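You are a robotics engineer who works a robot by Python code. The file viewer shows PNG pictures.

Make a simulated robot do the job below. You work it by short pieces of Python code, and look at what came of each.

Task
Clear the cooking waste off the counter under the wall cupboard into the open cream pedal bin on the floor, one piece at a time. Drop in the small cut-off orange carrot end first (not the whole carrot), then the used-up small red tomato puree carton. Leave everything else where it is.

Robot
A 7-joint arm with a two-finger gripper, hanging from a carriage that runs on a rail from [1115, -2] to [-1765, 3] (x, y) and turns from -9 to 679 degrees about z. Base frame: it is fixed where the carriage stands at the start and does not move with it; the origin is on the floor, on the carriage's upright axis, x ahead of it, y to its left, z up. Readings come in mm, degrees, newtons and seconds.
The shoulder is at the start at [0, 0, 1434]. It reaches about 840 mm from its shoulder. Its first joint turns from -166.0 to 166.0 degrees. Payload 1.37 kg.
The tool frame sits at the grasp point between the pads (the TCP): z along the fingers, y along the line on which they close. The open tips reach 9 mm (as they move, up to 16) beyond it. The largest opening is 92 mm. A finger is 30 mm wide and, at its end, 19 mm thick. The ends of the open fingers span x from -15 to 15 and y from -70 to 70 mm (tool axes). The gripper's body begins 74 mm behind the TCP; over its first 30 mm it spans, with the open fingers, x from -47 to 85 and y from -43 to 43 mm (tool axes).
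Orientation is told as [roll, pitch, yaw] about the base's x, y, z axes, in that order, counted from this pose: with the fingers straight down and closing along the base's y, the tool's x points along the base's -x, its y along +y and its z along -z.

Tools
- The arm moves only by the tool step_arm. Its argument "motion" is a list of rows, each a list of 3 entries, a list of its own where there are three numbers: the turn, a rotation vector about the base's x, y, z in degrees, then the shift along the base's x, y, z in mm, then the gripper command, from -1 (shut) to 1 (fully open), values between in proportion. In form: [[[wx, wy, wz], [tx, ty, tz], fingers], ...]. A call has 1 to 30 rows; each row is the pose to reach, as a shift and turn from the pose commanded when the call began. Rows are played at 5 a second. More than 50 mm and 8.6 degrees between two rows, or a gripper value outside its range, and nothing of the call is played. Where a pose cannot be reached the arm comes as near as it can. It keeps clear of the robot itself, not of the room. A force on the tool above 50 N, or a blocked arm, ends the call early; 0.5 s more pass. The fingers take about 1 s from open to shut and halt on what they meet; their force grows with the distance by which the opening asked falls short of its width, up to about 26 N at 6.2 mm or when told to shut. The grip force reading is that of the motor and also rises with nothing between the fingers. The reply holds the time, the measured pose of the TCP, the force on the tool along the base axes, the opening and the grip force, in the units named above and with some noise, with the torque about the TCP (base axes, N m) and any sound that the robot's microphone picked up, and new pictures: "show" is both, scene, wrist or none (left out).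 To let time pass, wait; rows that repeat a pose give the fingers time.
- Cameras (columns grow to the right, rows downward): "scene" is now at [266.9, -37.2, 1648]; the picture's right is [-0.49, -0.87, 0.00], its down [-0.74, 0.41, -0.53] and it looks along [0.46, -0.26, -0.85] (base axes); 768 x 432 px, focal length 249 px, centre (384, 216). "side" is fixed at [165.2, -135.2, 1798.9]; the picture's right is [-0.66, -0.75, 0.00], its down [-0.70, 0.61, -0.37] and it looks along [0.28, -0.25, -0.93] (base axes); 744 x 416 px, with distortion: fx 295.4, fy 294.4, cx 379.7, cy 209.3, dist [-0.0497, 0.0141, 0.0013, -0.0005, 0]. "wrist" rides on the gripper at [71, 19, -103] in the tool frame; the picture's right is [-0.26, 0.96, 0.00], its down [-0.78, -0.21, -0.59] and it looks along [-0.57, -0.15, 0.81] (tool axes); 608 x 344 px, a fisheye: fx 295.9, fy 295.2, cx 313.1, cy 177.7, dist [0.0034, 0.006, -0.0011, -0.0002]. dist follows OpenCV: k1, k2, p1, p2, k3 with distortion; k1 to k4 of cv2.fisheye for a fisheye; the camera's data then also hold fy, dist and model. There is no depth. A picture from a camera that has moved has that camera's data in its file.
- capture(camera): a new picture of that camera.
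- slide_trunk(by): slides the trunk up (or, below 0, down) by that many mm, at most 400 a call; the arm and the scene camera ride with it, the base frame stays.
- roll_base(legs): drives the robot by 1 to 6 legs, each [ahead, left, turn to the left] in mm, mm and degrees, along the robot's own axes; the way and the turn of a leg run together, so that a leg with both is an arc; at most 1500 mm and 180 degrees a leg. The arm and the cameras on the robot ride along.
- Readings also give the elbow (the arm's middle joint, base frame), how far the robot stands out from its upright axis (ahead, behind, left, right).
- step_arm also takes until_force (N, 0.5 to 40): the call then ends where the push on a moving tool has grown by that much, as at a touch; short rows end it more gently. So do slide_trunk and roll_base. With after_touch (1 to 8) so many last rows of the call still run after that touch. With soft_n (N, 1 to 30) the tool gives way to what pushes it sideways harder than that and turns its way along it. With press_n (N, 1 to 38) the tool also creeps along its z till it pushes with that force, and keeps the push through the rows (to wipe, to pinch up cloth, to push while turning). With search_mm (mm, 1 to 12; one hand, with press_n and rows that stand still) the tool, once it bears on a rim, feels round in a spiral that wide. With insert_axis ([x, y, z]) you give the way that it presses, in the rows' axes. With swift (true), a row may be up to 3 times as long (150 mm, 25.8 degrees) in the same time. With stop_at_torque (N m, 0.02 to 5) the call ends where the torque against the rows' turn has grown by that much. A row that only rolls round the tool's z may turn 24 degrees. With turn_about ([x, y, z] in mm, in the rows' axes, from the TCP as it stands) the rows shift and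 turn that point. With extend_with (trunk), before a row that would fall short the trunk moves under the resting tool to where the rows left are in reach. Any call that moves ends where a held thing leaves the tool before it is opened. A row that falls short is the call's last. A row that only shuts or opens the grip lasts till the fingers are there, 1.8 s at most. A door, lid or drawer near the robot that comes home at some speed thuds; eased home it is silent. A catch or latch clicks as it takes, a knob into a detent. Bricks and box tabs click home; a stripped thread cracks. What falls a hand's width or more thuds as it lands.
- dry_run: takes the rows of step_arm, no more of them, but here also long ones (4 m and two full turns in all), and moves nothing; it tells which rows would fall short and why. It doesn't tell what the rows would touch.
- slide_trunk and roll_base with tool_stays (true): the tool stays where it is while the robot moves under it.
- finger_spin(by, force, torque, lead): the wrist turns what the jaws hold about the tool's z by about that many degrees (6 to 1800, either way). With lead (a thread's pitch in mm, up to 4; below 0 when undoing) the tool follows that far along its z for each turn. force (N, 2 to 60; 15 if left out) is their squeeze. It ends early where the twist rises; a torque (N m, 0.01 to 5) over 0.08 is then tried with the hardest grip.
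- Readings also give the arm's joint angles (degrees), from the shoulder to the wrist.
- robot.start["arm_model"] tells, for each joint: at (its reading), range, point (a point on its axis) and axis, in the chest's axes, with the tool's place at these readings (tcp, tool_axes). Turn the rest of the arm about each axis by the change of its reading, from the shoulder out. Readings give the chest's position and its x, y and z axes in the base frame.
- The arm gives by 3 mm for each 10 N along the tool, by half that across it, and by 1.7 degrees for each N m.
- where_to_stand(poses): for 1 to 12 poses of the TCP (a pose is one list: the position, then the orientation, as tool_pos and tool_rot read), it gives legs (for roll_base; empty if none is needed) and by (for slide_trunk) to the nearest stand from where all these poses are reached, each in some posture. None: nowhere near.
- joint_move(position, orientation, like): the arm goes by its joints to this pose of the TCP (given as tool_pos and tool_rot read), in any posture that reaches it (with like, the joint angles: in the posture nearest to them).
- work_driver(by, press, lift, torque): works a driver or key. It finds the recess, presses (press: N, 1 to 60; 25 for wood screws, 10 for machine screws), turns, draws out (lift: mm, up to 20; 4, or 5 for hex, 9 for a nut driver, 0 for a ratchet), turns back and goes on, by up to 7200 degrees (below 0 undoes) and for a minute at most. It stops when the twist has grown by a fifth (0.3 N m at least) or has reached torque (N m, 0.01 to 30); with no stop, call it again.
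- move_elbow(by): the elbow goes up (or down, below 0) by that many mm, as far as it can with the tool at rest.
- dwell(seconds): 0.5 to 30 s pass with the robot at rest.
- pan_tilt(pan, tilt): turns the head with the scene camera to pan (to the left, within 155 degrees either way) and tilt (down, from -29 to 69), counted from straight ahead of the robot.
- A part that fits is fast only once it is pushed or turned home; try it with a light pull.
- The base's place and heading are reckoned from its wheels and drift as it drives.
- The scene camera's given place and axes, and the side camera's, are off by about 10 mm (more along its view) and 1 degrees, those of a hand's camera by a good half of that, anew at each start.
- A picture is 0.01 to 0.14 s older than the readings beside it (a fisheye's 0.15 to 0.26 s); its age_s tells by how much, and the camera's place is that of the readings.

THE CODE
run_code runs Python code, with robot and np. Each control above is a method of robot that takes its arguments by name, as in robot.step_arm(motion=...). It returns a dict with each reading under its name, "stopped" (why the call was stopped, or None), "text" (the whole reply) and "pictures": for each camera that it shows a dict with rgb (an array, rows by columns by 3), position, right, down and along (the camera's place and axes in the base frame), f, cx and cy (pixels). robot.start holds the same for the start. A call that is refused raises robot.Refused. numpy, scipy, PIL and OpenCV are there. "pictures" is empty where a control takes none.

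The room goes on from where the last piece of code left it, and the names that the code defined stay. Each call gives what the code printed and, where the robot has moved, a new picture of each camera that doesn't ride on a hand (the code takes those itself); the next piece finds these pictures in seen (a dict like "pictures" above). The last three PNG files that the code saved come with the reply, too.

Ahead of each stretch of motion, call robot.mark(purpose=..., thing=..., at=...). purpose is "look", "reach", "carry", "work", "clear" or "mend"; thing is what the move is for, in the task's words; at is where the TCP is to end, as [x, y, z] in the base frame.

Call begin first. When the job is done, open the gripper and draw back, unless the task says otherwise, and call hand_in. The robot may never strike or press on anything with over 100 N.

Request:
begin()

```text
The code runs in /workdir/runs/start0.
time: 0.0
tool_pos: [198.9, -269.8, 1116.8]
tool_rot: [0.2, -0.1, 0.0]
force: [-0.4, -0.2, -0.2]
wrist_torque: [0.0, 0.0, 0.0]
opening: 91.5
grip_force: 0.0
joint angles: [43.2, -38.2, 91.5, 61.8, 0.0, -115.2, -43.2]
elbow: [37.4, -34.9, 1246.4]
trunk travel left (down, up): [-473.0, 187.0]
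robot x, y, heading: [0.1, 1.1, -0.2]
stands out: [324.0, 153.0, 148.0, 340.0]
chest position: [-0.1, -0.0, 1433.5]
chest axes: [[1.0, 0.0, 0.0], [0.0, 1.0, 0.0], [0.0, 0.0, 1.0]]
head pan, tilt: [-29.1, 58.3]
at 0 s; pictures: scene, side
```

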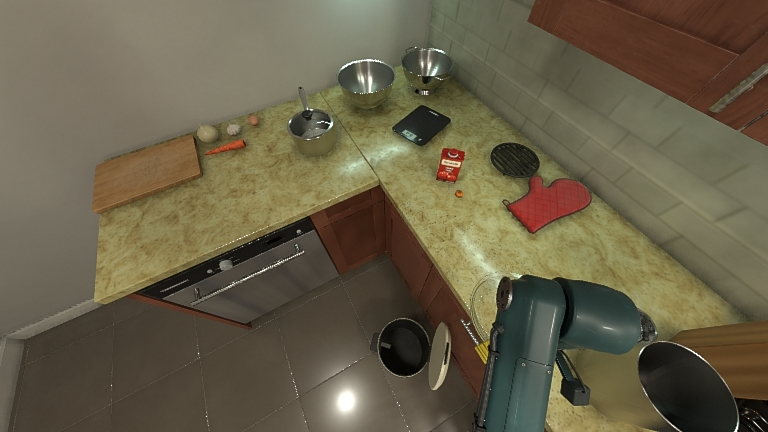

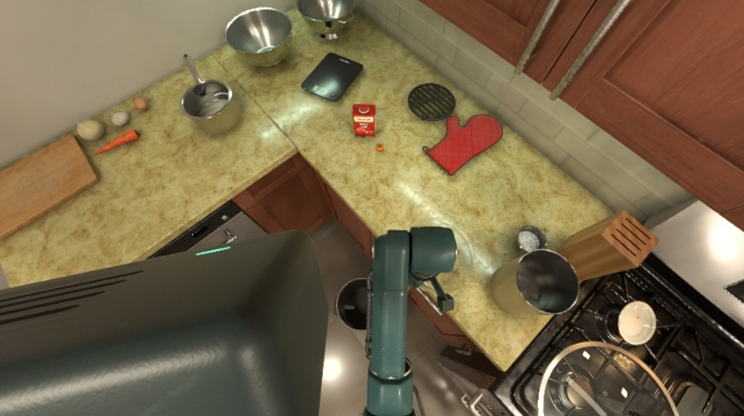

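```python
from PIL import Image
import cv2, pprint
s=robot.start
print(s.keys())
pprint.pprint(s['arm_model'])
P={}
for c in ['scene','side','wrist']:
    r=robot.capture(camera=c)
    p=r['pictures'][c]; P[c]=p
    print(c,{k:v for k,v in p.items() if k!='rgb'})
def save(p,name,box=None,k=2):
    im=Image.fromarray(np.asarray(p['rgb']).astype(np.uint8))
    if box: im=im.crop(box)
    im=im.resize((int(im.width*k),int(im.height*k)),Image.LANCZOS); im.save(name)
save(P['scene'],'a.png');save(P['side'],'b.png');save(P['wrist'],'c.png')
```

```text
dict_keys(['stopped', 'text', 'time', 'tool_pos', 'tool_rot', 'force', 'wrist_torque', 'opening', 'grip_force', 'joint angles', 'elbow', 'trunk travel left (down, up)', 'robot x, y, heading', 'stands out', 'chest position', 'chest axes', 'head pan, tilt', 'pictures', 'arm_model'])
{'at': [43.24, -38.17, 91.54, 61.8, -0.01, -115.16, -43.24],
 'axis': [[0.0, 0.0, -1.0],
          [-0.6851, -0.7285, 0.0],
          [-0.6851, -0.7285, 0.0],
          [-0.6851, -0.7285, 0.0],
          [0.6593, -0.62, 0.4253],
          [-0.6851, -0.7285, 0.0001],
          [0.0, -0.0001, -1.0]],
 'point': [[0.0, 0.0, 98.3],
           [0.0, 0.0, 0.0],
           [-70.2, 66.0, -122.5],
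           [36.2, -34.0, -187.4],
           [108.5, -102.0, -179.5],
           [197.7, -268.8, -95.3],
           [197.7, -268.8, -165.3]],
 'range': [[-164.0, 164.0],
           [-66.0, 124.0],
           [-26.0, 95.0],
           [2.0, 147.0],
           [-164.0, 164.0],
           [-115.0, 115.0],
           [-172.0, 172.0]],
 'slides': [False, False, False, False, False, False, False],
 'tcp': [197.7, -268.8, -318.3],
 'tool_axes': [[-1.0, 0.0001, 0.0],
               [0.0001, 1.0, -0.0001],
               [0.0, -0.0001, -1.0]]}
scene {'position': array([ 266.9,  -37.2, 1648. ]), 'right': array([-0.4862, -0.8738,  0.    ]), 'down': array([-0.7434,  0.4136, -0.5257]), 'along': array([ 0.4594, -0.2556, -0.8507]), 'f': 249.3, 'cx': 384.0, 'cy': 216.0, 'age_s': 0.027}
side {'position': array([ 165.2, -135.2, 1798.9]), 'right': array([-0.6603, -0.751 ,  0.    ]), 'down': array([-0.697 ,  0.6128, -0.3724]), 'along': array([ 0.2797, -0.2459, -0.9281]), 'f': 295.4, 'cx': 379.7, 'cy': 209.3, 'fy': 294.4, 'dist': array([-0.0497,  0.0141,  0.0013, -0.0005,  0.    ]), 'model': 'radial', 'age_s': 0.033}
wrist {'position': array([ 125.6, -249.1, 1220.6]), 'right': array([ 0.2631,  0.9647, -0.0017]), 'down': array([ 0.7798, -0.2116,  0.5892]), 'along': array([ 0.5682, -0.1563, -0.808 ]), 'f': 295.9, 'cx': 313.1, 'cy': 177.7, 'fy': 295.2, 'dist': array([ 0.0034,  0.006 , -0.0011, -0.0002]), 'model': 'fisheye', 'age_s': 0.181}
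at 0 s; pictures: a.png, b.png, c.png
```

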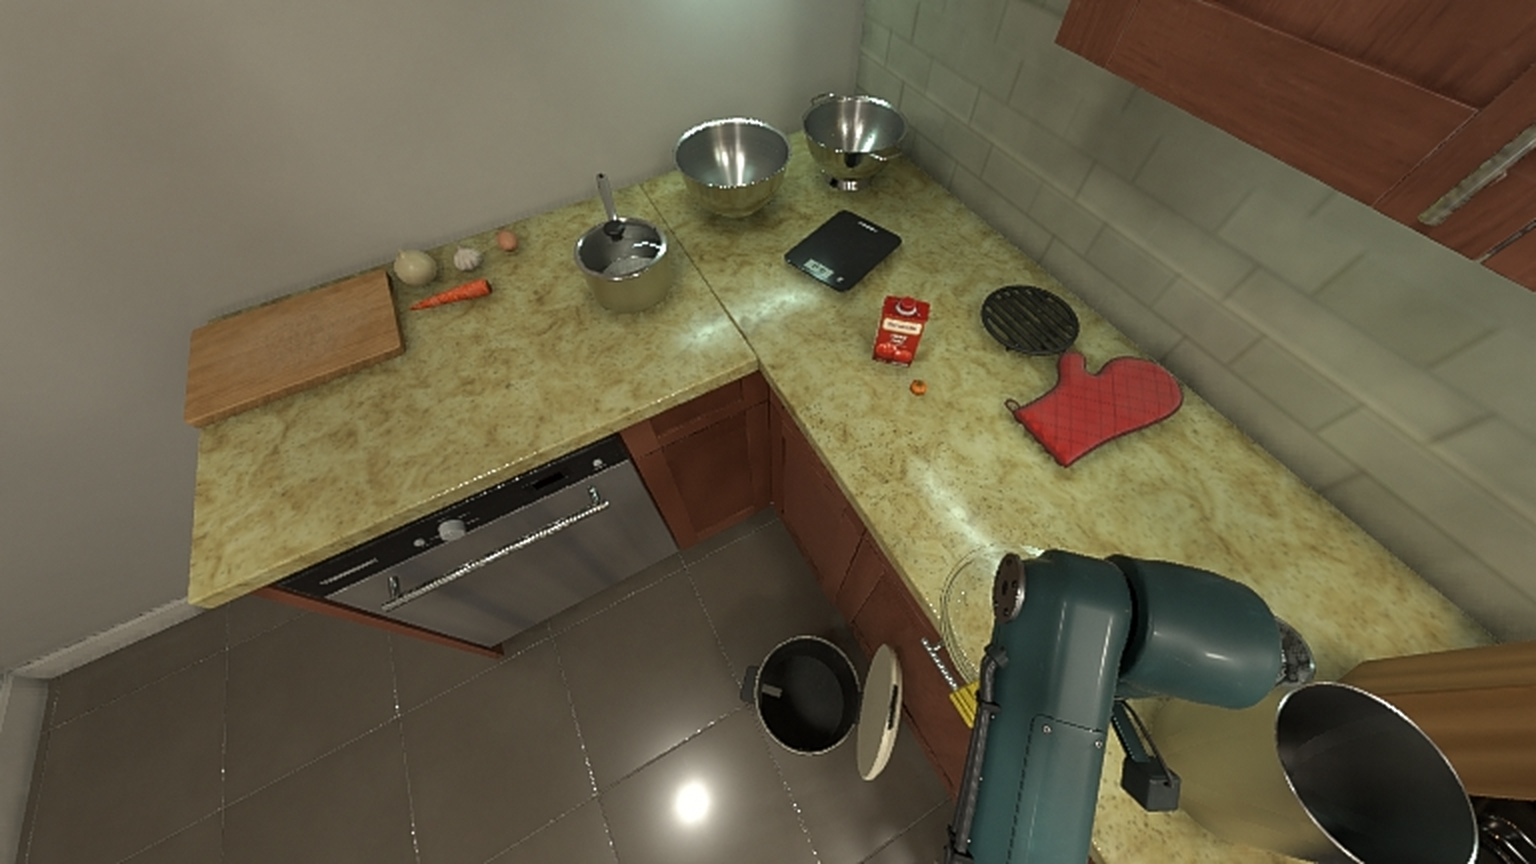

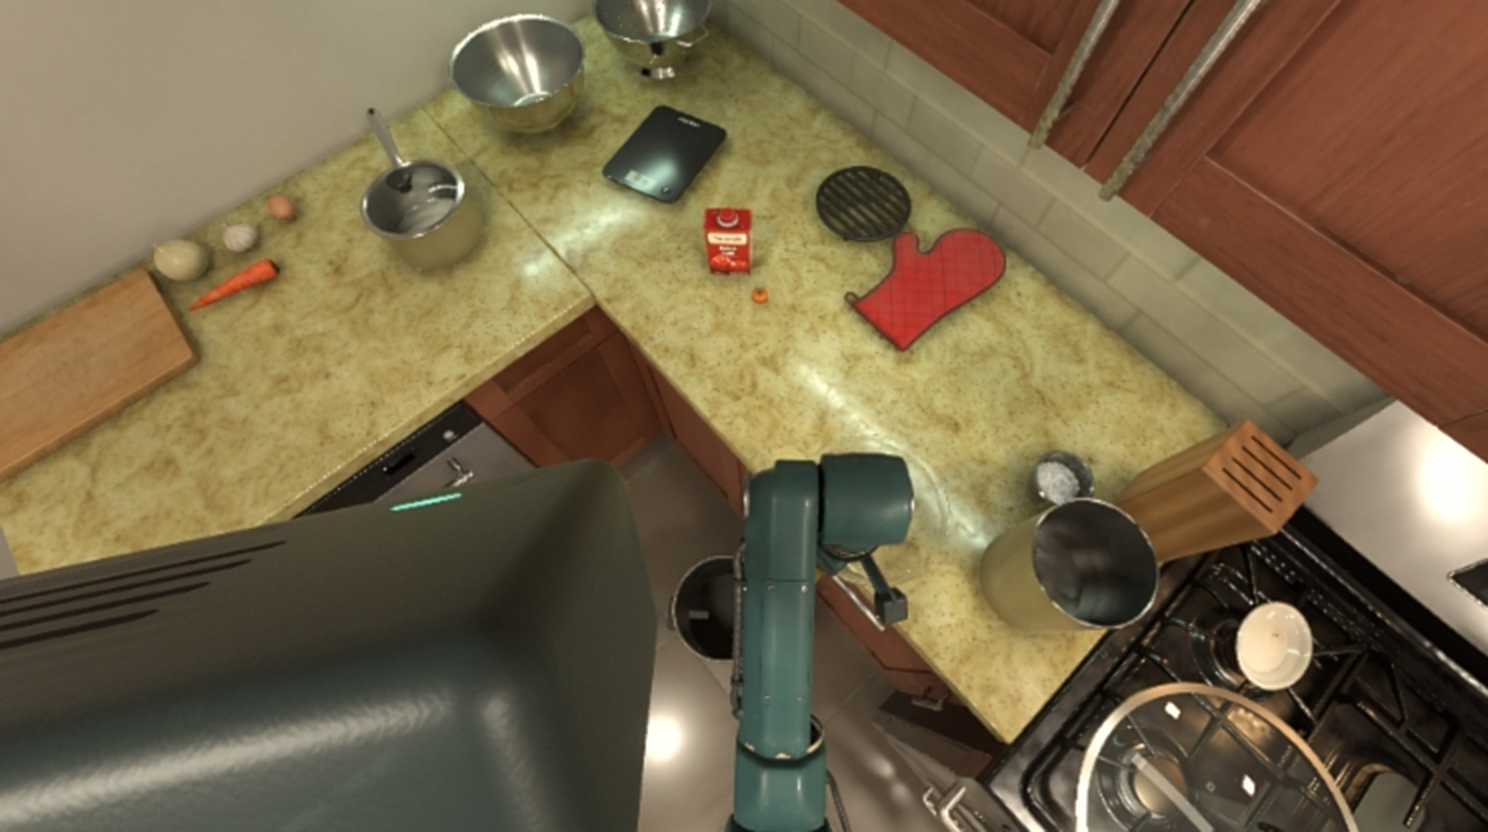

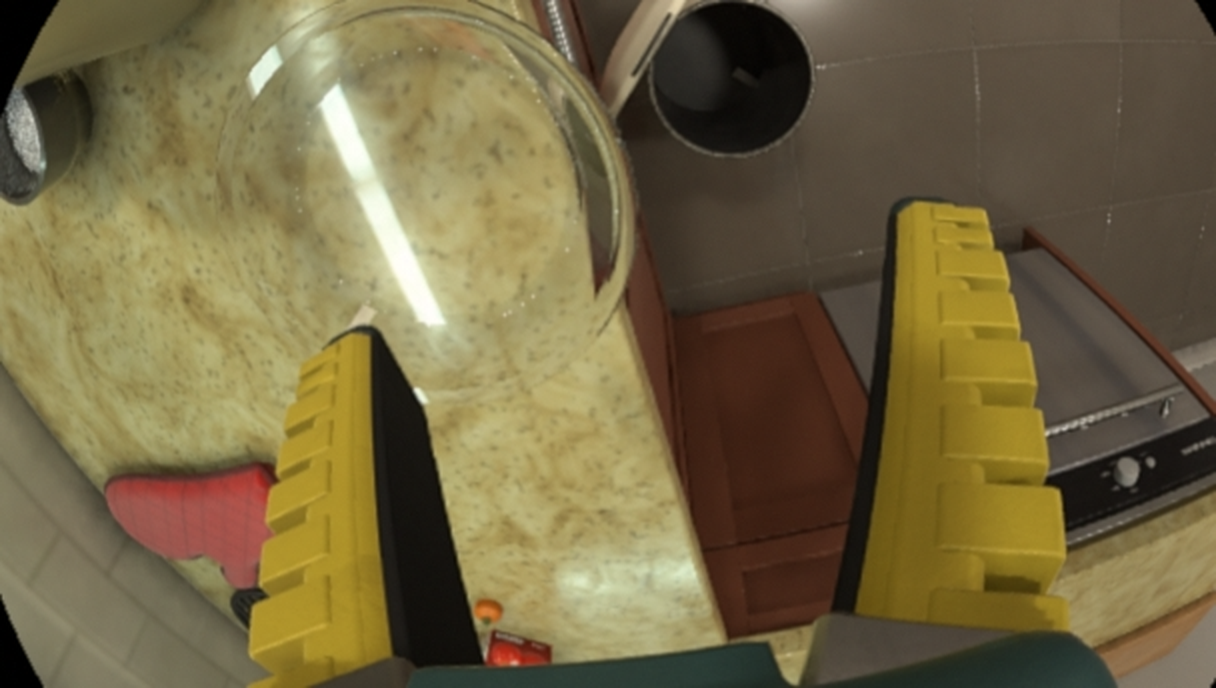

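```python
def ray(p,u,v):
    fx=p['f'];fy=p.get('fy',fx)
    K=np.array([[fx,0,p['cx']],[0,fy,p['cy']],[0,0,1.]])
    pt=np.array([[[u,v]]],float)
    m=p.get('model')
    if m=='fisheye': x,y=cv2.fisheye.undistortPoints(pt,K,np.array(p['dist']))[0,0]
    elif m=='radial': x,y=cv2.undistortPoints(pt,K,np.array(p['dist']))[0,0]
    else: x,y=(u-p['cx'])/fx,(v-p['cy'])/fy
    d=x*np.array(p['right'])+y*np.array(p['down'])+np.array(p['along'])
    return np.array(p['position'],float),d/np.linalg.norm(d)
def proj(p,X):
    X=np.atleast_2d(np.array(X,float))-p['position']
    c=np.stack([X@p['right'],X@p['down'],X@p['along']],1)
    fx=p['f'];fy=p.get('fy',fx)
    K=np.array([[fx,0,p['cx']],[0,fy,p['cy']],[0,0,1.]])
    m=p.get('model')
    if m=='fisheye': return cv2.fisheye.projectPoints(c[None],np.zeros(3),np.zeros(3),K,np.array(p['dist']))[0][0]
    d=np.array(p['dist']) if m=='radial' else np.zeros(5)
    return cv2.projectPoints(c,np.zeros(3),np.zeros(3),K,d)[0][:,0]
def onz(p,u,v,z):
    o,d=ray(p,u,v); return o+d*(z-o[2])/d[2]
def tri(obs):
    A=np.zeros((3,3));b=np.zeros(3);R=[]
    for p,u,v in obs:
        o,d=ray(p,u,v);M=np.eye(3)-np.outer(d,d);A+=M;b+=M@o;R.append((o,M))
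    X=np.linalg.solve(A,b)
    return X,[np.linalg.norm(M@(X-o)) for o,M in R]
np.set_printoptions(precision=1,suppress=True)
def avg(c,n=6):
    ims=[]
    for i in range(n):
        p=robot.capture(camera=c)['pictures'][c]; ims.append(np.asarray(p['rgb'],float))
    p=dict(p);p['rgb']=np.mean(ims,0);return p
P={c:avg(c) for c in P}
save(P['scene'],'a.png',(420,135,500,215),10);save(P['side'],'b.png',(335,90,415,170),10);save(P['wrist'],'c.png',(210,270,310,344),10)
print(tri([(P['scene'],459,193.5),(P['side'],380,147.7),(P['wrist'],244,305)]))
print(tri([(P['scene'],380,180),(P['side'],297,148),(P['wrist'],363,320)]))
print(tri([(P['scene'],404,347),(P['wrist'],366,38)]))
```

```text
(array([ 601.8, -524.2,  931.4]), [np.float64(7.587890392719946), np.float64(5.623239258950031), np.float64(2.3654347906531257)])
(array([ 820.6, -316. ,  890.9]), [np.float64(14.892922450310609), np.float64(6.751252360149045), np.float64(8.521170195215594)])
(array([ 292. , -150.9,  404.4]), [np.float64(9.731378524276042), np.float64(9.731378524275954)])
at 0 s; pictures: a.png, b.png, c.png
```

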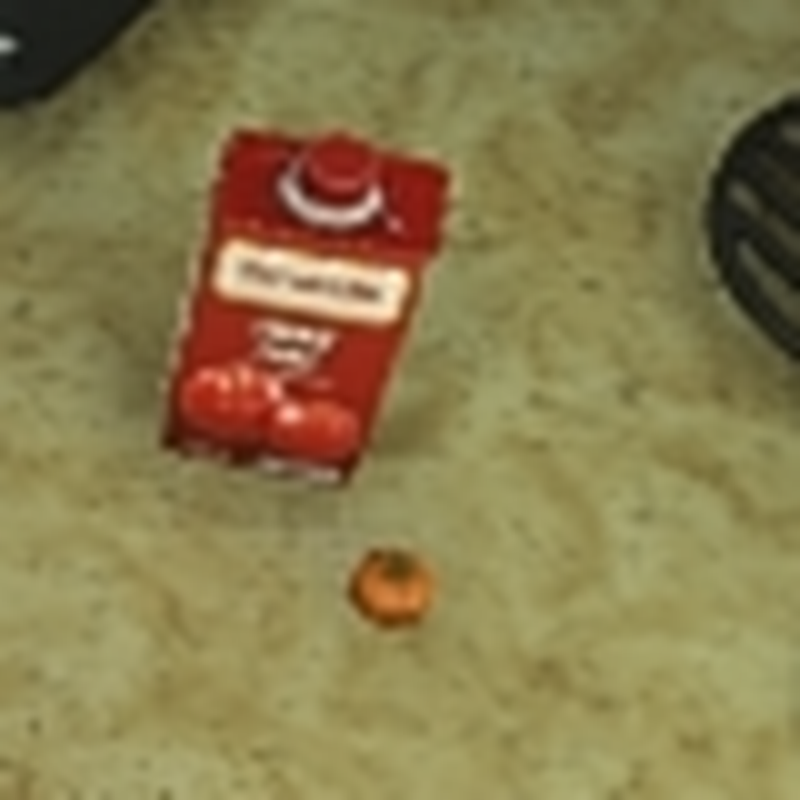

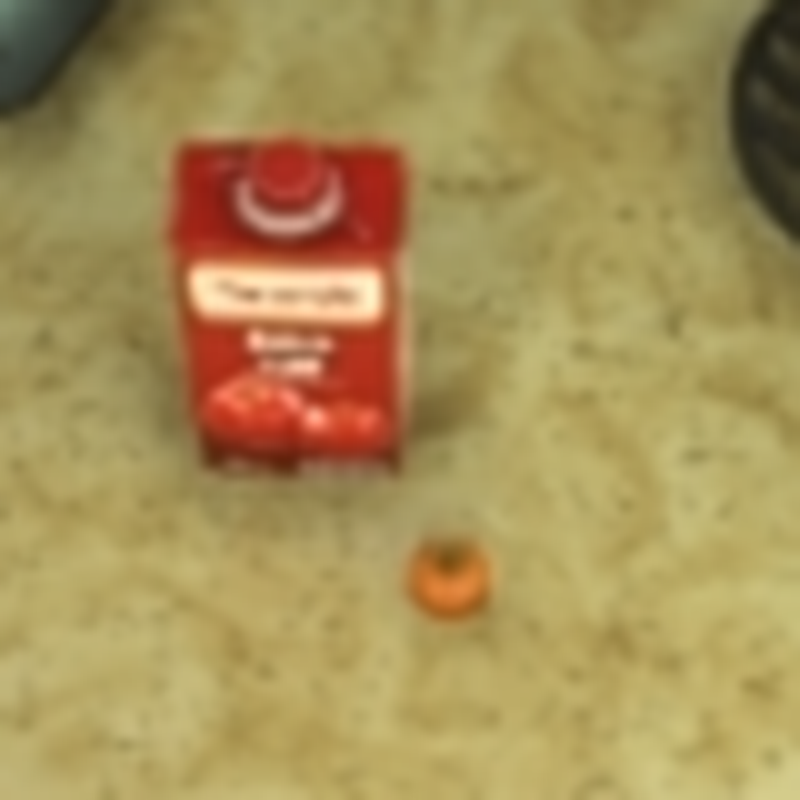

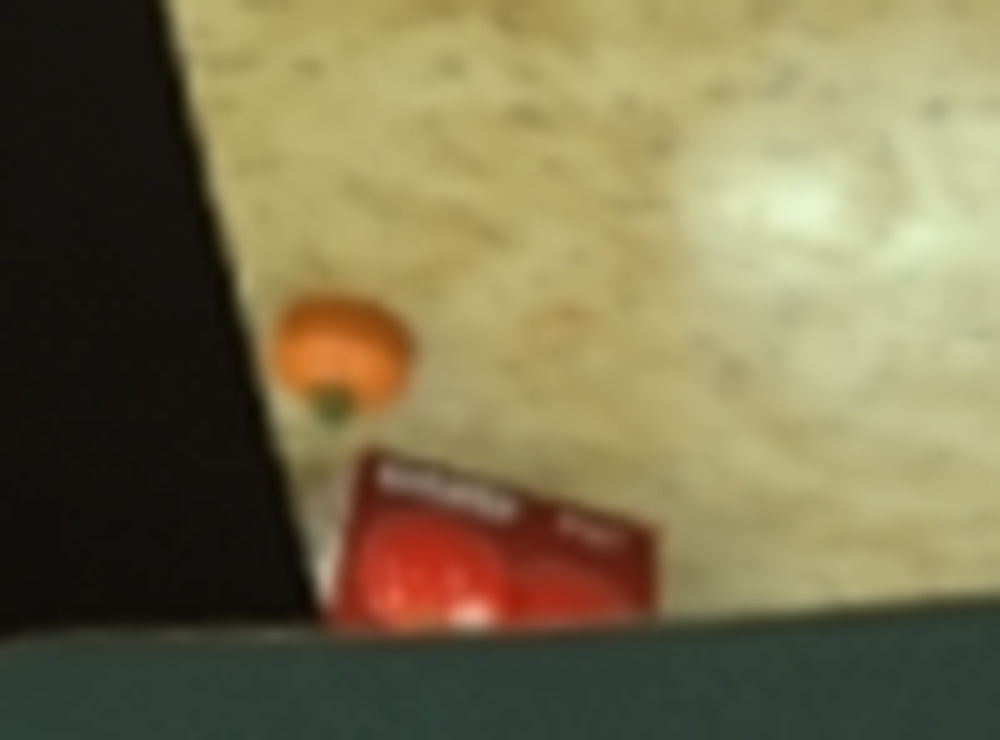

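```python
S,D,W=P['scene'],P['side'],P['wrist']
def sc(x,y): return (S,420+x/10,135+y/10)
def sd(x,y): return (D,335+x/10,90+y/10)
def wr(x,y): return (W,210+x/10,270+y/10)
print('carrot',tri([sc(393,590),sd(450,580),wr(343,352)]))
print('stub',tri([sc(398,565),sd(451,555),wr(333,405)]))
print('carton BL',tri([sc(162,452),sd(202,474),wr(662,527)]))
print('carton BR',tri([sc(350,487),sd(402,474),wr(367,447)]))
for z in (900,915,930):
    print(z,[onz(*o,z) for o in (sc(162,452),sc(350,487),sd(202,474),sd(402,474),wr(662,527),wr(367,447))])
for z in (1000,1020,1040,1060):
    print(z,'front',[onz(*o,z) for o in (sc(212,225),sc(435,260),sd(172,245),sd(405,248))],'back',[onz(*o,z) for o in (sc(230,128),sc(452,165),sd(178,143),sd(407,146))])
# other points
print('mitt corner',tri([(S,533,233),(D,451,174.5),(W,133,232)]))
print('mitt tip',tri([(S,591.5,198),(D,502,130),(W,54,245)]))
print('cupboard handle end',tri([(S,712,111),(D,517.5,72)]))
print('cupboard door gap',tri([(S,739,130),(D,543,82)]))
save(S,'a.png',(340,290,500,410),6);save(W,'b.png',(280,0,440,110),6);save(D,'c.png',(310,250,430,350),6)
```

```text
carrot (array([ 599.1, -522.2,  933.6]), [np.float64(7.456564575490922), np.float64(5.316893336925306), np.float64(2.534939282889276)])
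stub (array([ 601.8, -524. ,  944.2]), [np.float64(6.930554539297362), np.float64(4.962043590576129), np.float64(2.235755166154023)])
carton BL (array([ 691.7, -488.2,  931.1]), [np.float64(8.217616185151854), np.float64(6.443574524387826), np.float64(2.5793606094390054)])
carton BR (array([ 645.6, -539.9,  930.2]), [np.float64(7.5800901256258015), np.float64(4.971980289269055), np.float64(2.8291948878945408)])
900 [array([ 715. , -517.7,  900. ]), array([ 665.7, -570.6,  900. ]), array([ 708.3, -493.7,  900. ]), array([ 660.1, -548.4,  900. ]), array([ 746.5, -511.2,  900. ]), array([ 694.5, -566. ,  900. ])]
915 [array([ 706., -508.,  915.]), array([ 657.7, -559.9,  915. ]), array([ 699.3, -487.7,  915. ]), array([ 651.8, -541.5,  915. ]), array([ 717.4, -498.9,  915. ]), array([ 667.9, -551.2,  915. ])]
930 [array([ 697. , -498.4,  930. ]), array([ 649.7, -549.2,  930. ]), array([ 690.2, -481.7,  930. ]), array([ 643.5, -534.6,  930. ]), array([ 688.4, -486.7,  930. ]), array([ 641.3, -536.3,  930. ])]
1000 front [array([ 732.2, -530. , 1000. ]), array([ 680. , -588.9, 1000. ]), array([ 726.7, -505.5, 1000. ]), array([ 673.8, -563.6, 1000. ])] back [array([ 769. , -564.8, 1000. ]), array([ 714.2, -624. , 1000. ]), array([ 759.5, -534.9, 1000. ]), array([ 706.5, -592.9, 1000. ])]
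1020 front [array([ 717.9, -514.8, 1020. ]), array([ 667.2, -571.8, 1020. ]), array([ 712.7, -496.2, 1020. ]), array([ 661.1, -552.8, 1020. ])] back [array([ 753.5, -548.5, 1020. ]), array([ 700.4, -605.9, 1020. ]), array([ 744.6, -524.9, 1020. ]), array([ 693. , -581.5, 1020. ])]
1040 front [array([ 703.5, -499.6, 1040. ]), array([ 654.5, -554.8, 1040. ]), array([ 698.6, -487. , 1040. ]), array([ 648.3, -542.1, 1040. ])] back [array([ 738. , -532.2, 1040. ]), array([ 686.6, -587.8, 1040. ]), array([ 729.7, -514.9, 1040. ]), array([ 679.4, -570. , 1040. ])]
1060 front [array([ 689.1, -484.4, 1060. ]), array([ 641.7, -537.8, 1060. ]), array([ 684.5, -477.7, 1060. ]), array([ 635.6, -531.4, 1060. ])] back [array([ 722.5, -515.9, 1060. ]), array([ 672.8, -569.7, 1060. ]), array([ 714.9, -504.9, 1060. ]), array([ 665.8, -558.6, 1060. ])]
mitt corner (array([ 363.3, -633.2,  929.3]), [np.float64(9.072315785284845), np.float64(4.884398850690466), np.float64(4.583056304632484)])
mitt tip (array([ 363. , -909.7,  932.7]), [np.float64(11.923103793717647), np.float64(10.156803047153625), np.float64(5.762328969185121)])
cupboard handle end (array([ 310.8, -571.3, 1434.6]), [np.float64(1.169100199230676), np.float64(1.169100199230722)])
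cupboard door gap (array([ 274.5, -612.6, 1413.1]), [np.float64(0.7008702579990442), np.float64(0.7008702579990883)])
at 0 s; pictures: a.png, b.png, c.png
```

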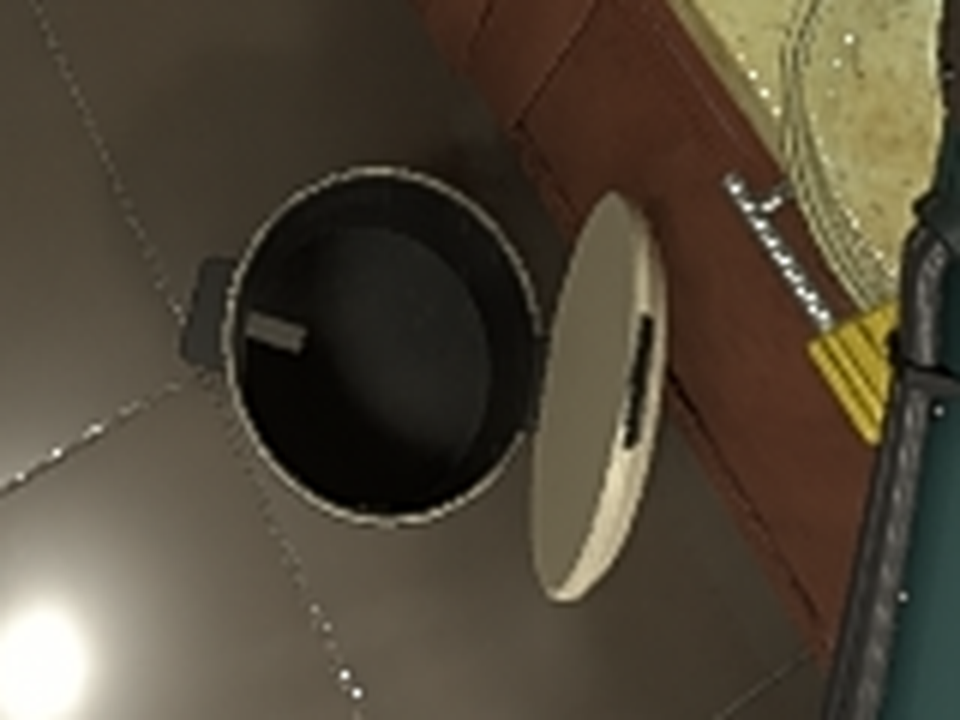

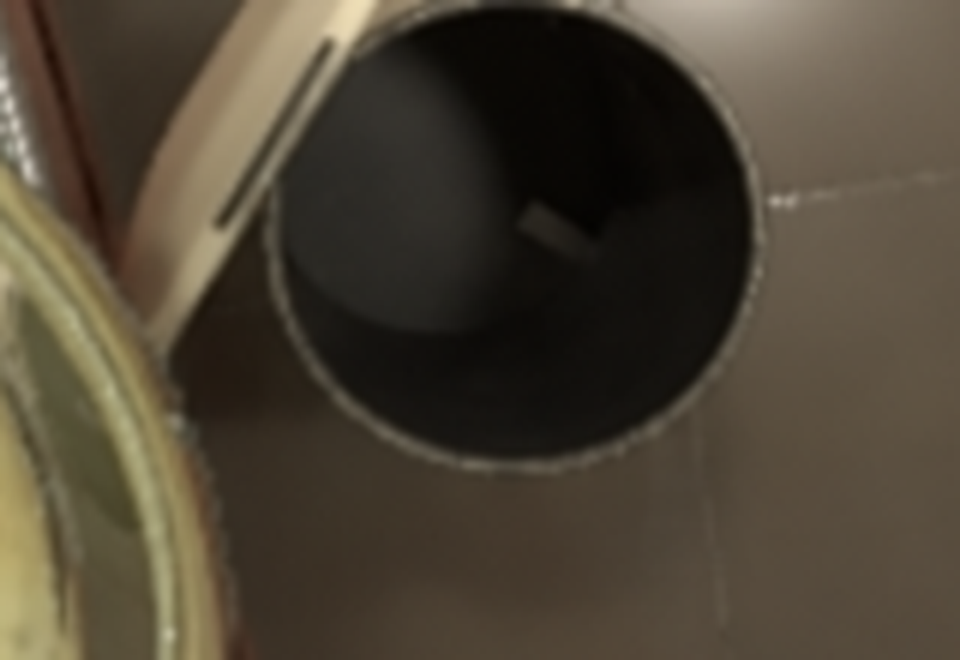

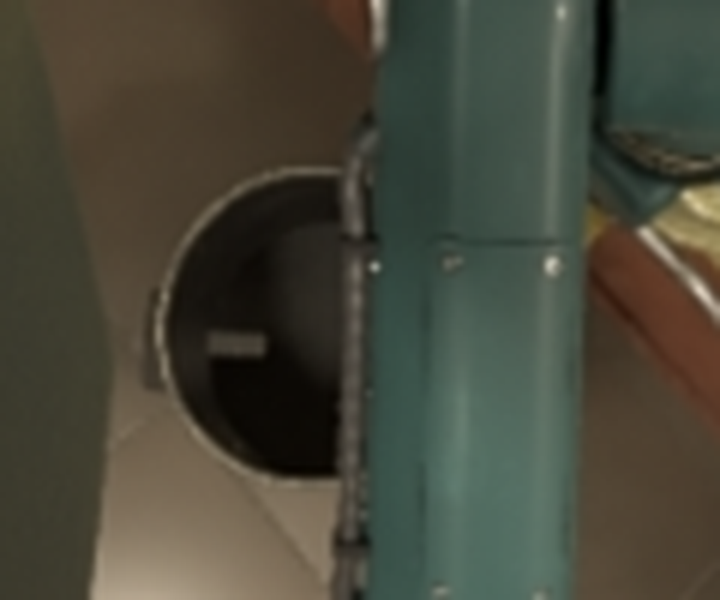

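```python
from scipy.optimize import least_squares
from scipy.spatial.transform import Rotation as Rot
rimS=[(340+x/6,290+y/6) for x,y in [(385,171),(228,340),(390,521),(535,305),(275,225),(490,220),(275,470),(490,485)]]
rimW=[(280+x/6,y/6) for x,y in [(760,230),(520,467),(272,240),(350,405),(690,390),(690,70),(430,12)]]
rimD=[(310+x/6,250+y/6) for x,y in [(310,171),(164,325),(300,481),(210,215),(205,437)]]
def f(q):
    r=[]
    for p,L in((S,rimS),(W,rimW),(D,rimD)):
        for u,v in L: r.append(np.linalg.norm(onz(p,u,v,q[2])[:2]-q[:2])-q[3])
    return r
o=least_squares(f,[290,-150,400,110]);print(o.x,np.array(o.fun))
for z in (300,350,400):
  for p,L in((S,rimS),(W,rimW),(D,rimD)):
    pts=np.array([onz(p,u,v,z)[:2] for u,v in L])
    o=least_squares(lambda q:np.linalg.norm(pts-q[:2],axis=1)-q[2],[290,-150,110]);print(z,o.x)
print('lid slot',tri([(S,340+649/6,290+315/6),(W,280+220/6,225/6)]),tri([(S,340+630/6,290+448/6),(W,280+332/6,42/6)]))
def top(p,z,x0=-200,x1=1000,y0=-1000,y1=0,k=1.):
    xs=np.arange(x0,x1,1/k);ys=np.arange(y1,y0,-1/k)
    X,Y=np.meshgrid(xs,ys);uv=proj(p,np.stack([X.ravel(),Y.ravel(),np.full(X.size,z)],1)).reshape(X.shape+(2,)).astype(np.float32)-0.5
    return cv2.remap(np.asarray(p['rgb']).astype(np.uint8),uv[...,0],uv[...,1],cv2.INTER_CUBIC)
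for n,p in zip('abc',(S,D,W)):
    im=top(p,925)
    for x in range(-200,1000,100):
        for y in range(-1000,1,100): cv2.circle(im,(x+200,-y),2,(0,0,255),-1)
    Image.fromarray(im).save(n+'.png')
```

```text
[ 292.8 -149.7  414.1  113.3] [ 13.1  -0.8 -12.    6.3   3.7  12.2  -7.8  -5.2   2.2  -8.8  -4.7  -8.8
  -6.    4.2   3.   -8.5   4.1   7.   -2.    8.7]
300 [ 304.  -169.3  124.8]
300 [ 309.4 -131.   126.7]
300 [ 300.7 -141.1  121.5]
350 [ 302.6 -164.4  120.1]
350 [ 299.4 -137.4  119.8]
350 [ 296.2 -140.9  117.5]
400 [ 301.2 -159.5  115.5]
400 [ 289.5 -143.8  112.9]
400 [ 291.7 -140.7  113.4]
lid slot (array([ 221.5, -273.6,  644.5]), [np.float64(9.432958440739656), np.float64(9.432958440739599)]) (array([ 171.7, -223.3,  651.3]), [np.float64(8.482405061946901), np.float64(8.482405061946912)])
at 0 s; pictures: a.png, b.png, c.png
```

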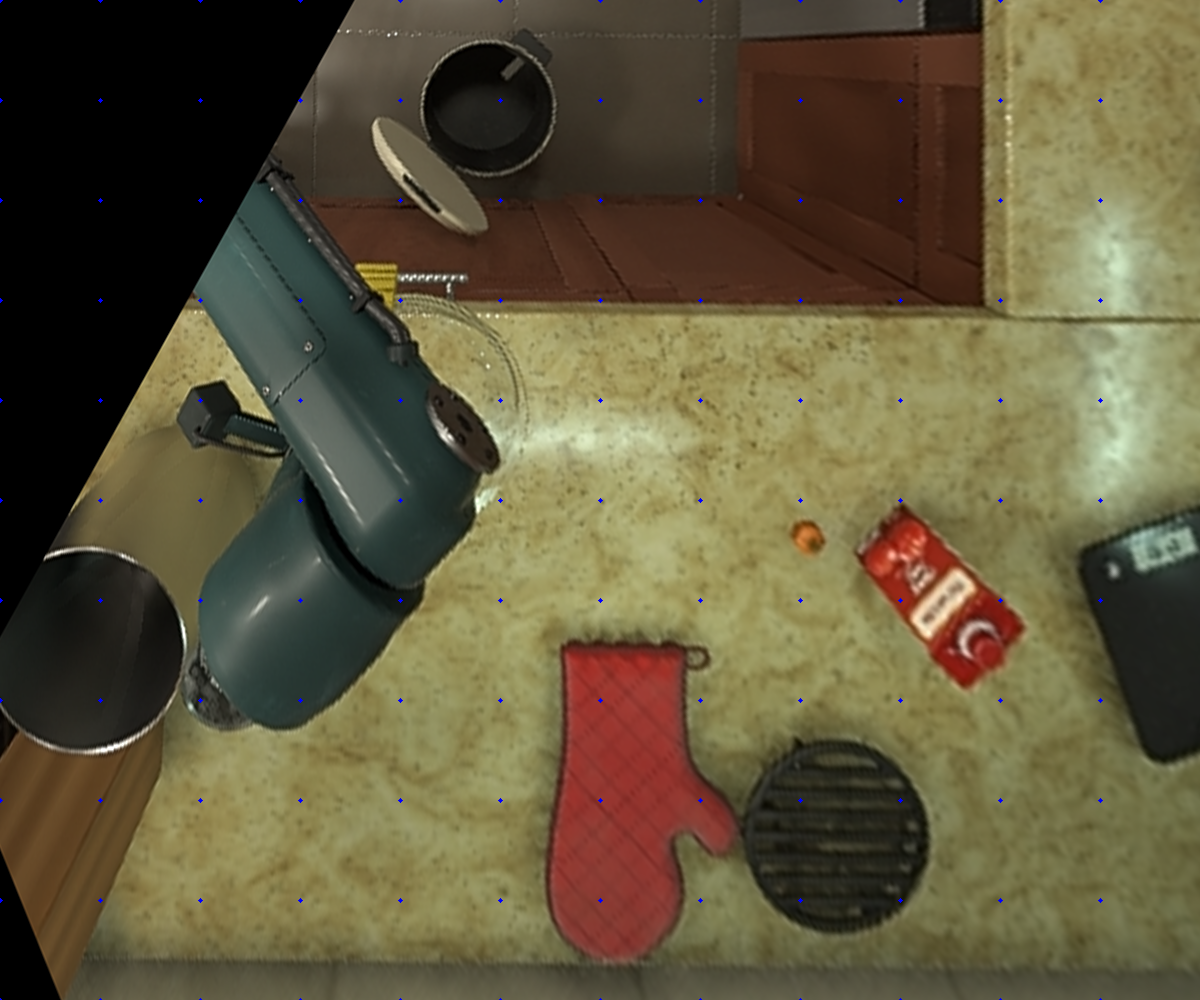

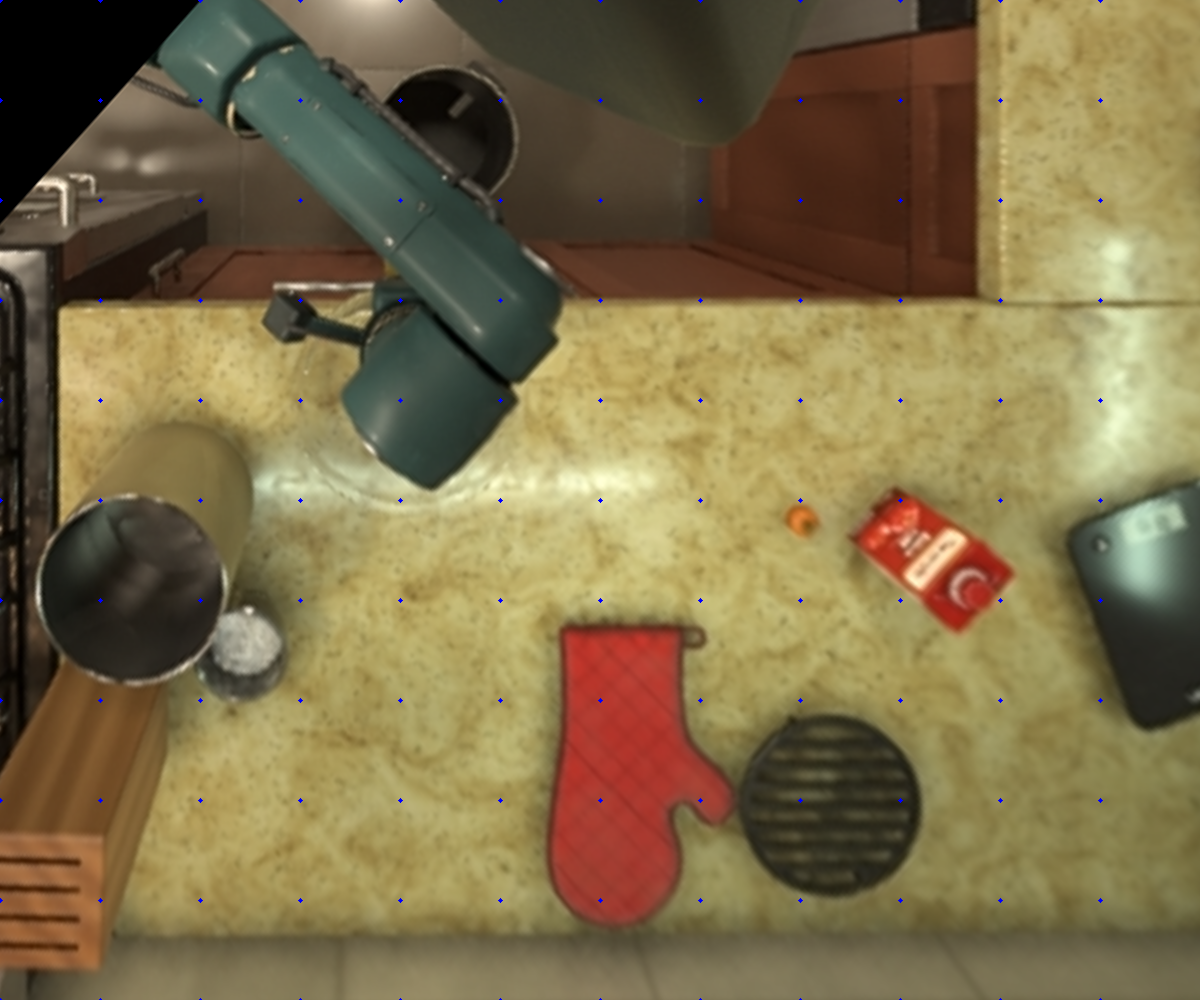

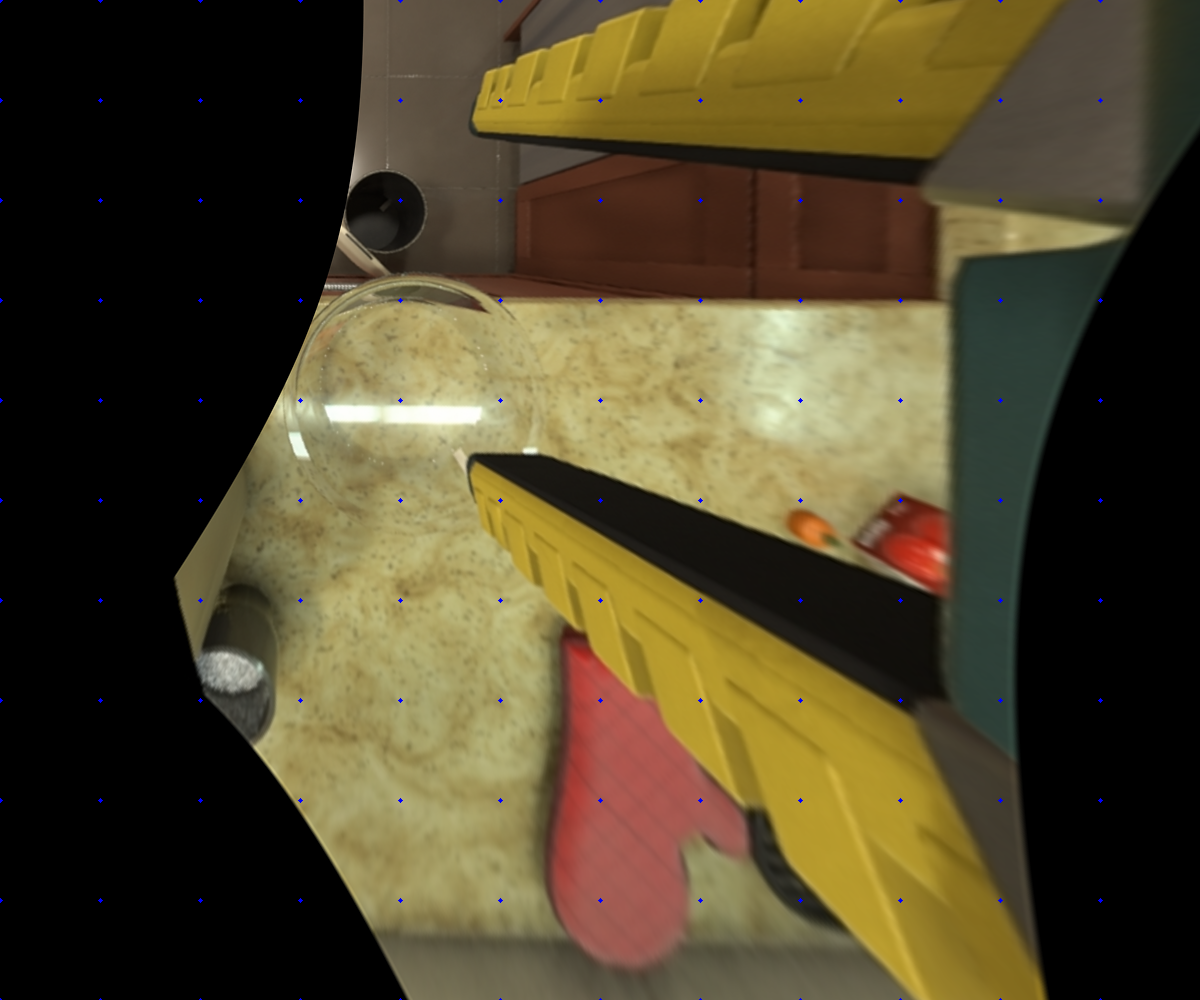

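```python
R0=np.diag([-1.,1,-1])
def Rof(rpy): return Rot.from_euler('xyz',rpy,degrees=True).as_matrix()@R0
def rpyof(R): return Rot.from_matrix(R@R0.T).as_euler('xyz',degrees=True)
am=robot.start['arm_model']
def fk(q):
    T=np.eye(4);pts=[]
    for i in range(7):
        a=np.array(am['axis'][i]);a=a/np.linalg.norm(a);p=np.array(am['point'][i])
        pts.append(T[:3,:3]@p+T[:3,3])
        Ri=Rot.from_rotvec(a*np.radians(q[i]-am['at'][i])).as_matrix()
        Ti=np.eye(4);Ti[:3,:3]=Ri;Ti[:3,3]=p-Ri@p;T=T@Ti
    return T[:3,:3]@np.array(am['tcp'])+T[:3,3],T[:3,:3]@np.array(am['tool_axes']).T,np.array(pts)
lo,hi=np.array(am['range']).T
def ik(pos,R,sh,q0):
    q0=np.clip(q0,lo+.01,hi-.01)
    def f(q):
        p,Rq,_=fk(q);return np.r_[p+sh-pos,300*Rot.from_matrix(Rq@R.T).as_rotvec(),0.01*(q-q0)]
    o=least_squares(f,q0,bounds=(lo,hi));return o.x,np.linalg.norm(o.fun[:6])
print(Rof([0,-13,-42])*100)
poses=[([598,-520,941],[0,-13,-42]),([688,-528,1020],[0,0,-132]),([688,-528,1110],[0,0,-132]),([480,-230,1060],[0,0,-132]),([300,-138,900],[0,0,-132]),([300,-138,700],[0,0,-132])]
for cx in (470,500,530):
    q=np.array(am['at'])
    for p,r in poses:
        q,e=ik(np.array(p,float),Rof(r),np.array([cx,0,1433.5]),q);print(cx,p,q,round(e,1))
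print(robot.where_to_stand(poses=[list(p)+list(r) for p,r in poses])['text'])
print('cupboard corner',onz(S,529,22,1412))
# finger geometry
Rt=Rof(s['tool_rot']);tp=np.array(s['tool_pos'])
def totool(p,tp,Rt):
    q=dict(p);q['position']=Rt.T@(p['position']-tp)
    for k in('right','down','along'): q[k]=Rt.T@p[k]
    return q
Wt=totool(W,tp,Rt);print(Wt['position'])
for u,v in [(375,328),(380,500),(392,655),(893,205),(875,400),(835,610)]:
    o,d=ray(Wt,u/2,v/2);print(o+d*(15-o[0])/d[0])
save(W,'a.png',k=2.5)
```

```text
[[-72.4  66.9  16.7]
 [ 65.2  74.3 -15.1]
 [-22.5   0.  -97.4]]
470 [598, -520, 941] [ 72.5  21.4  35.3  27.1   6.9 -72.6 -31.9] 0.0
470 [688, -528, 1020] [ 61.5  54.   13.2  15.7  -0.  -82.9  70.5] 0.0
470 [688, -528, 1110] [ 61.5  47.6  29.   21.6  -0.  -98.2  70.5] 0.0
470 [480, -230, 1060] [  72.3  -51.8   63.6  103.3   -0.  -115.    59.7] 0.0
470 [300, -138, 900] [124.9 -47.   47.1  87.3  -0.  -87.4   7.1] 0.0
470 [300, -138, 700] [124.9 -15.5  18.8  48.8  -0.  -52.1   7.1] 0.0
500 [598, -520, 941] [ 75.9  19.3  37.2  27.8   7.5 -73.6 -35.3] 0.0
500 [688, -528, 1020] [ 64.2  45.8  23.   16.8  -0.  -85.5  67.8] 0.0
500 [688, -528, 1110] [ 64.2  42.1  36.3  21.   -0.  -99.3  67.8] 0.0
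500 [480, -230, 1060] [  79.8  -51.7   63.6  103.1   -0.  -115.    52.2] 0.0
500 [300, -138, 900] [131.  -41.8  47.1  83.3  -0.  -88.6   1. ] 0.0
500 [300, -138, 700] [131.   -9.9  17.1  44.9  -0.  -52.1   1. ] 0.0
530 [598, -520, 941] [ 79.3  18.1  38.3  28.3   8.1 -74.5 -38.8] 0.0
530 [688, -528, 1020] [ 67.1  40.1  29.   18.3  -0.  -87.4  64.9] 0.0
530 [688, -528, 1110] [  67.1   37.7   40.9   22.    -0.  -100.6   64.9] 0.0
530 [480, -230, 1060] [  87.4  -51.    64.2  101.8   -0.  -115.    44.6] 0.0
530 [300, -138, 900] [136.  -36.4  47.   78.8  -0.  -89.4  -4. ] 0.0
530 [300, -138, 700] [136.   -3.4  14.7  40.2  -0.  -51.5  -4. ] 0.0
legs: [[526.9, -1.0, 0.0]]
by: 0.0
cupboard corner [ 670.4 -617.4 1412. ]
[  73.1   21.1 -103.9]
[ 15.  -62.   14.7]
[ 15.  -36.6 -46.3]
[ 15.  -25.5 -74.4]
[15.  66.9 14.7]
[ 15.   41.  -44.5]
[ 15.   27.7 -74.6]
at 0 s; pictures: scene, side, a.png
```

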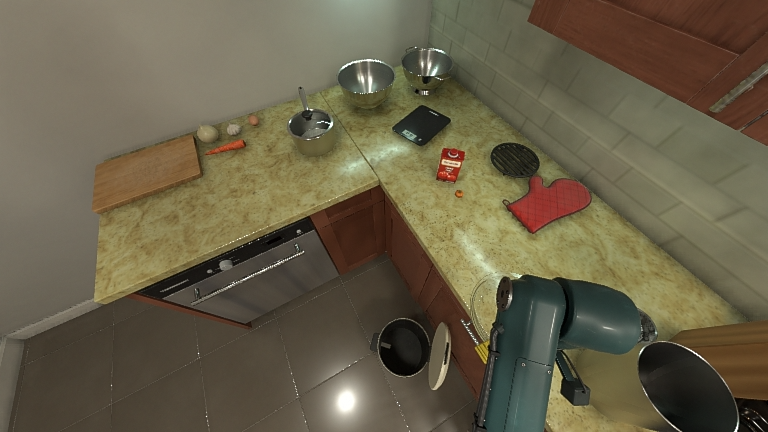

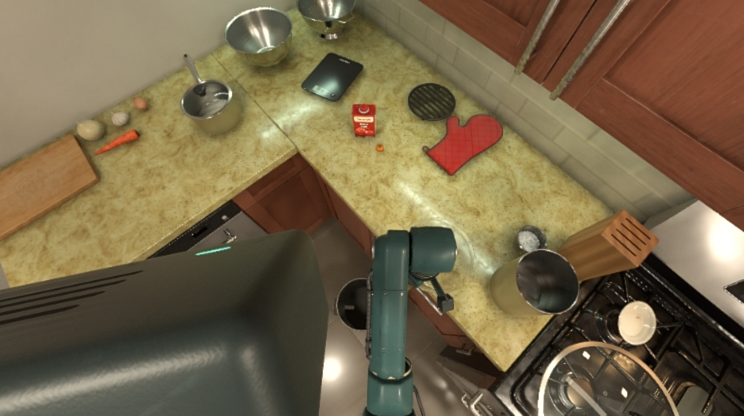

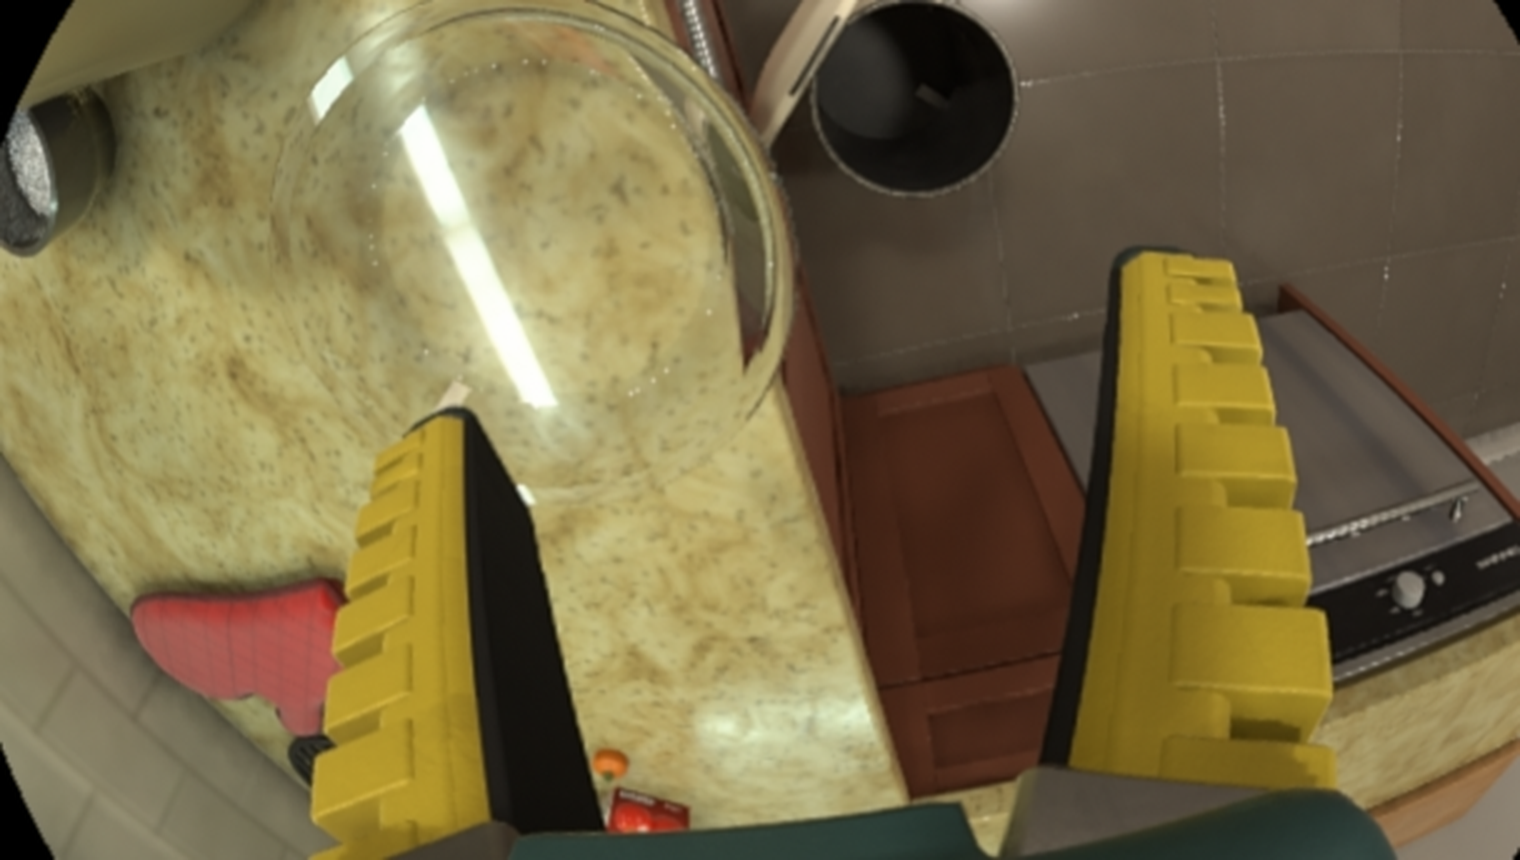

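```python
robot.mark(purpose='reach',thing='small cut-off orange carrot end',at=[598,-520,941])
r=robot.roll_base(legs=[[510,0,0]]);print(r['text'])
P1={c:avg(c) for c in P}
for c in P1: print(c,P1[c]['position'],P1[c]['along']*100)
save(P1['scene'],'a.png');save(P1['side'],'b.png');save(P1['wrist'],'c.png')
```

```text
time: 3.1
tool_pos: [712.8, -269.7, 1117.3]
tool_rot: [0.0, -0.1, 0.1]
force: [0.7, 0.1, 0.3]
wrist_torque: [-0.01, 0.03, 0.03]
opening: 91.5
grip_force: 0.1
joint angles: [43.2, -38.2, 91.5, 61.8, 0.0, -115.2, -43.2]
elbow: [547.8, -37.2, 1247.9]
trunk travel left (down, up): [-473.0, 187.0]
robot x, y, heading: [512.3, 1.3, 0.2]
stands out: [324.0, 153.0, 148.0, 340.0]
chest position: [513.8, -2.4, 1434.1]
chest axes: [[1.0, 0.0031, 0.0], [-0.0031, 1.0, 0.0], [0.0, 0.0, 1.0]]
head pan, tilt: [-29.1, 58.3]
scene [ 780.9  -37.6 1648. ] [ 46.  -25.4 -85.1]
side [ 165.2 -135.2 1798.9] [ 28.  -24.6 -92.8]
wrist [ 639.9 -249.3 1220.8] [ 56.9 -15.2 -80.8]
at 3 s; pictures: scene, side, a.png, b.png, c.png
```

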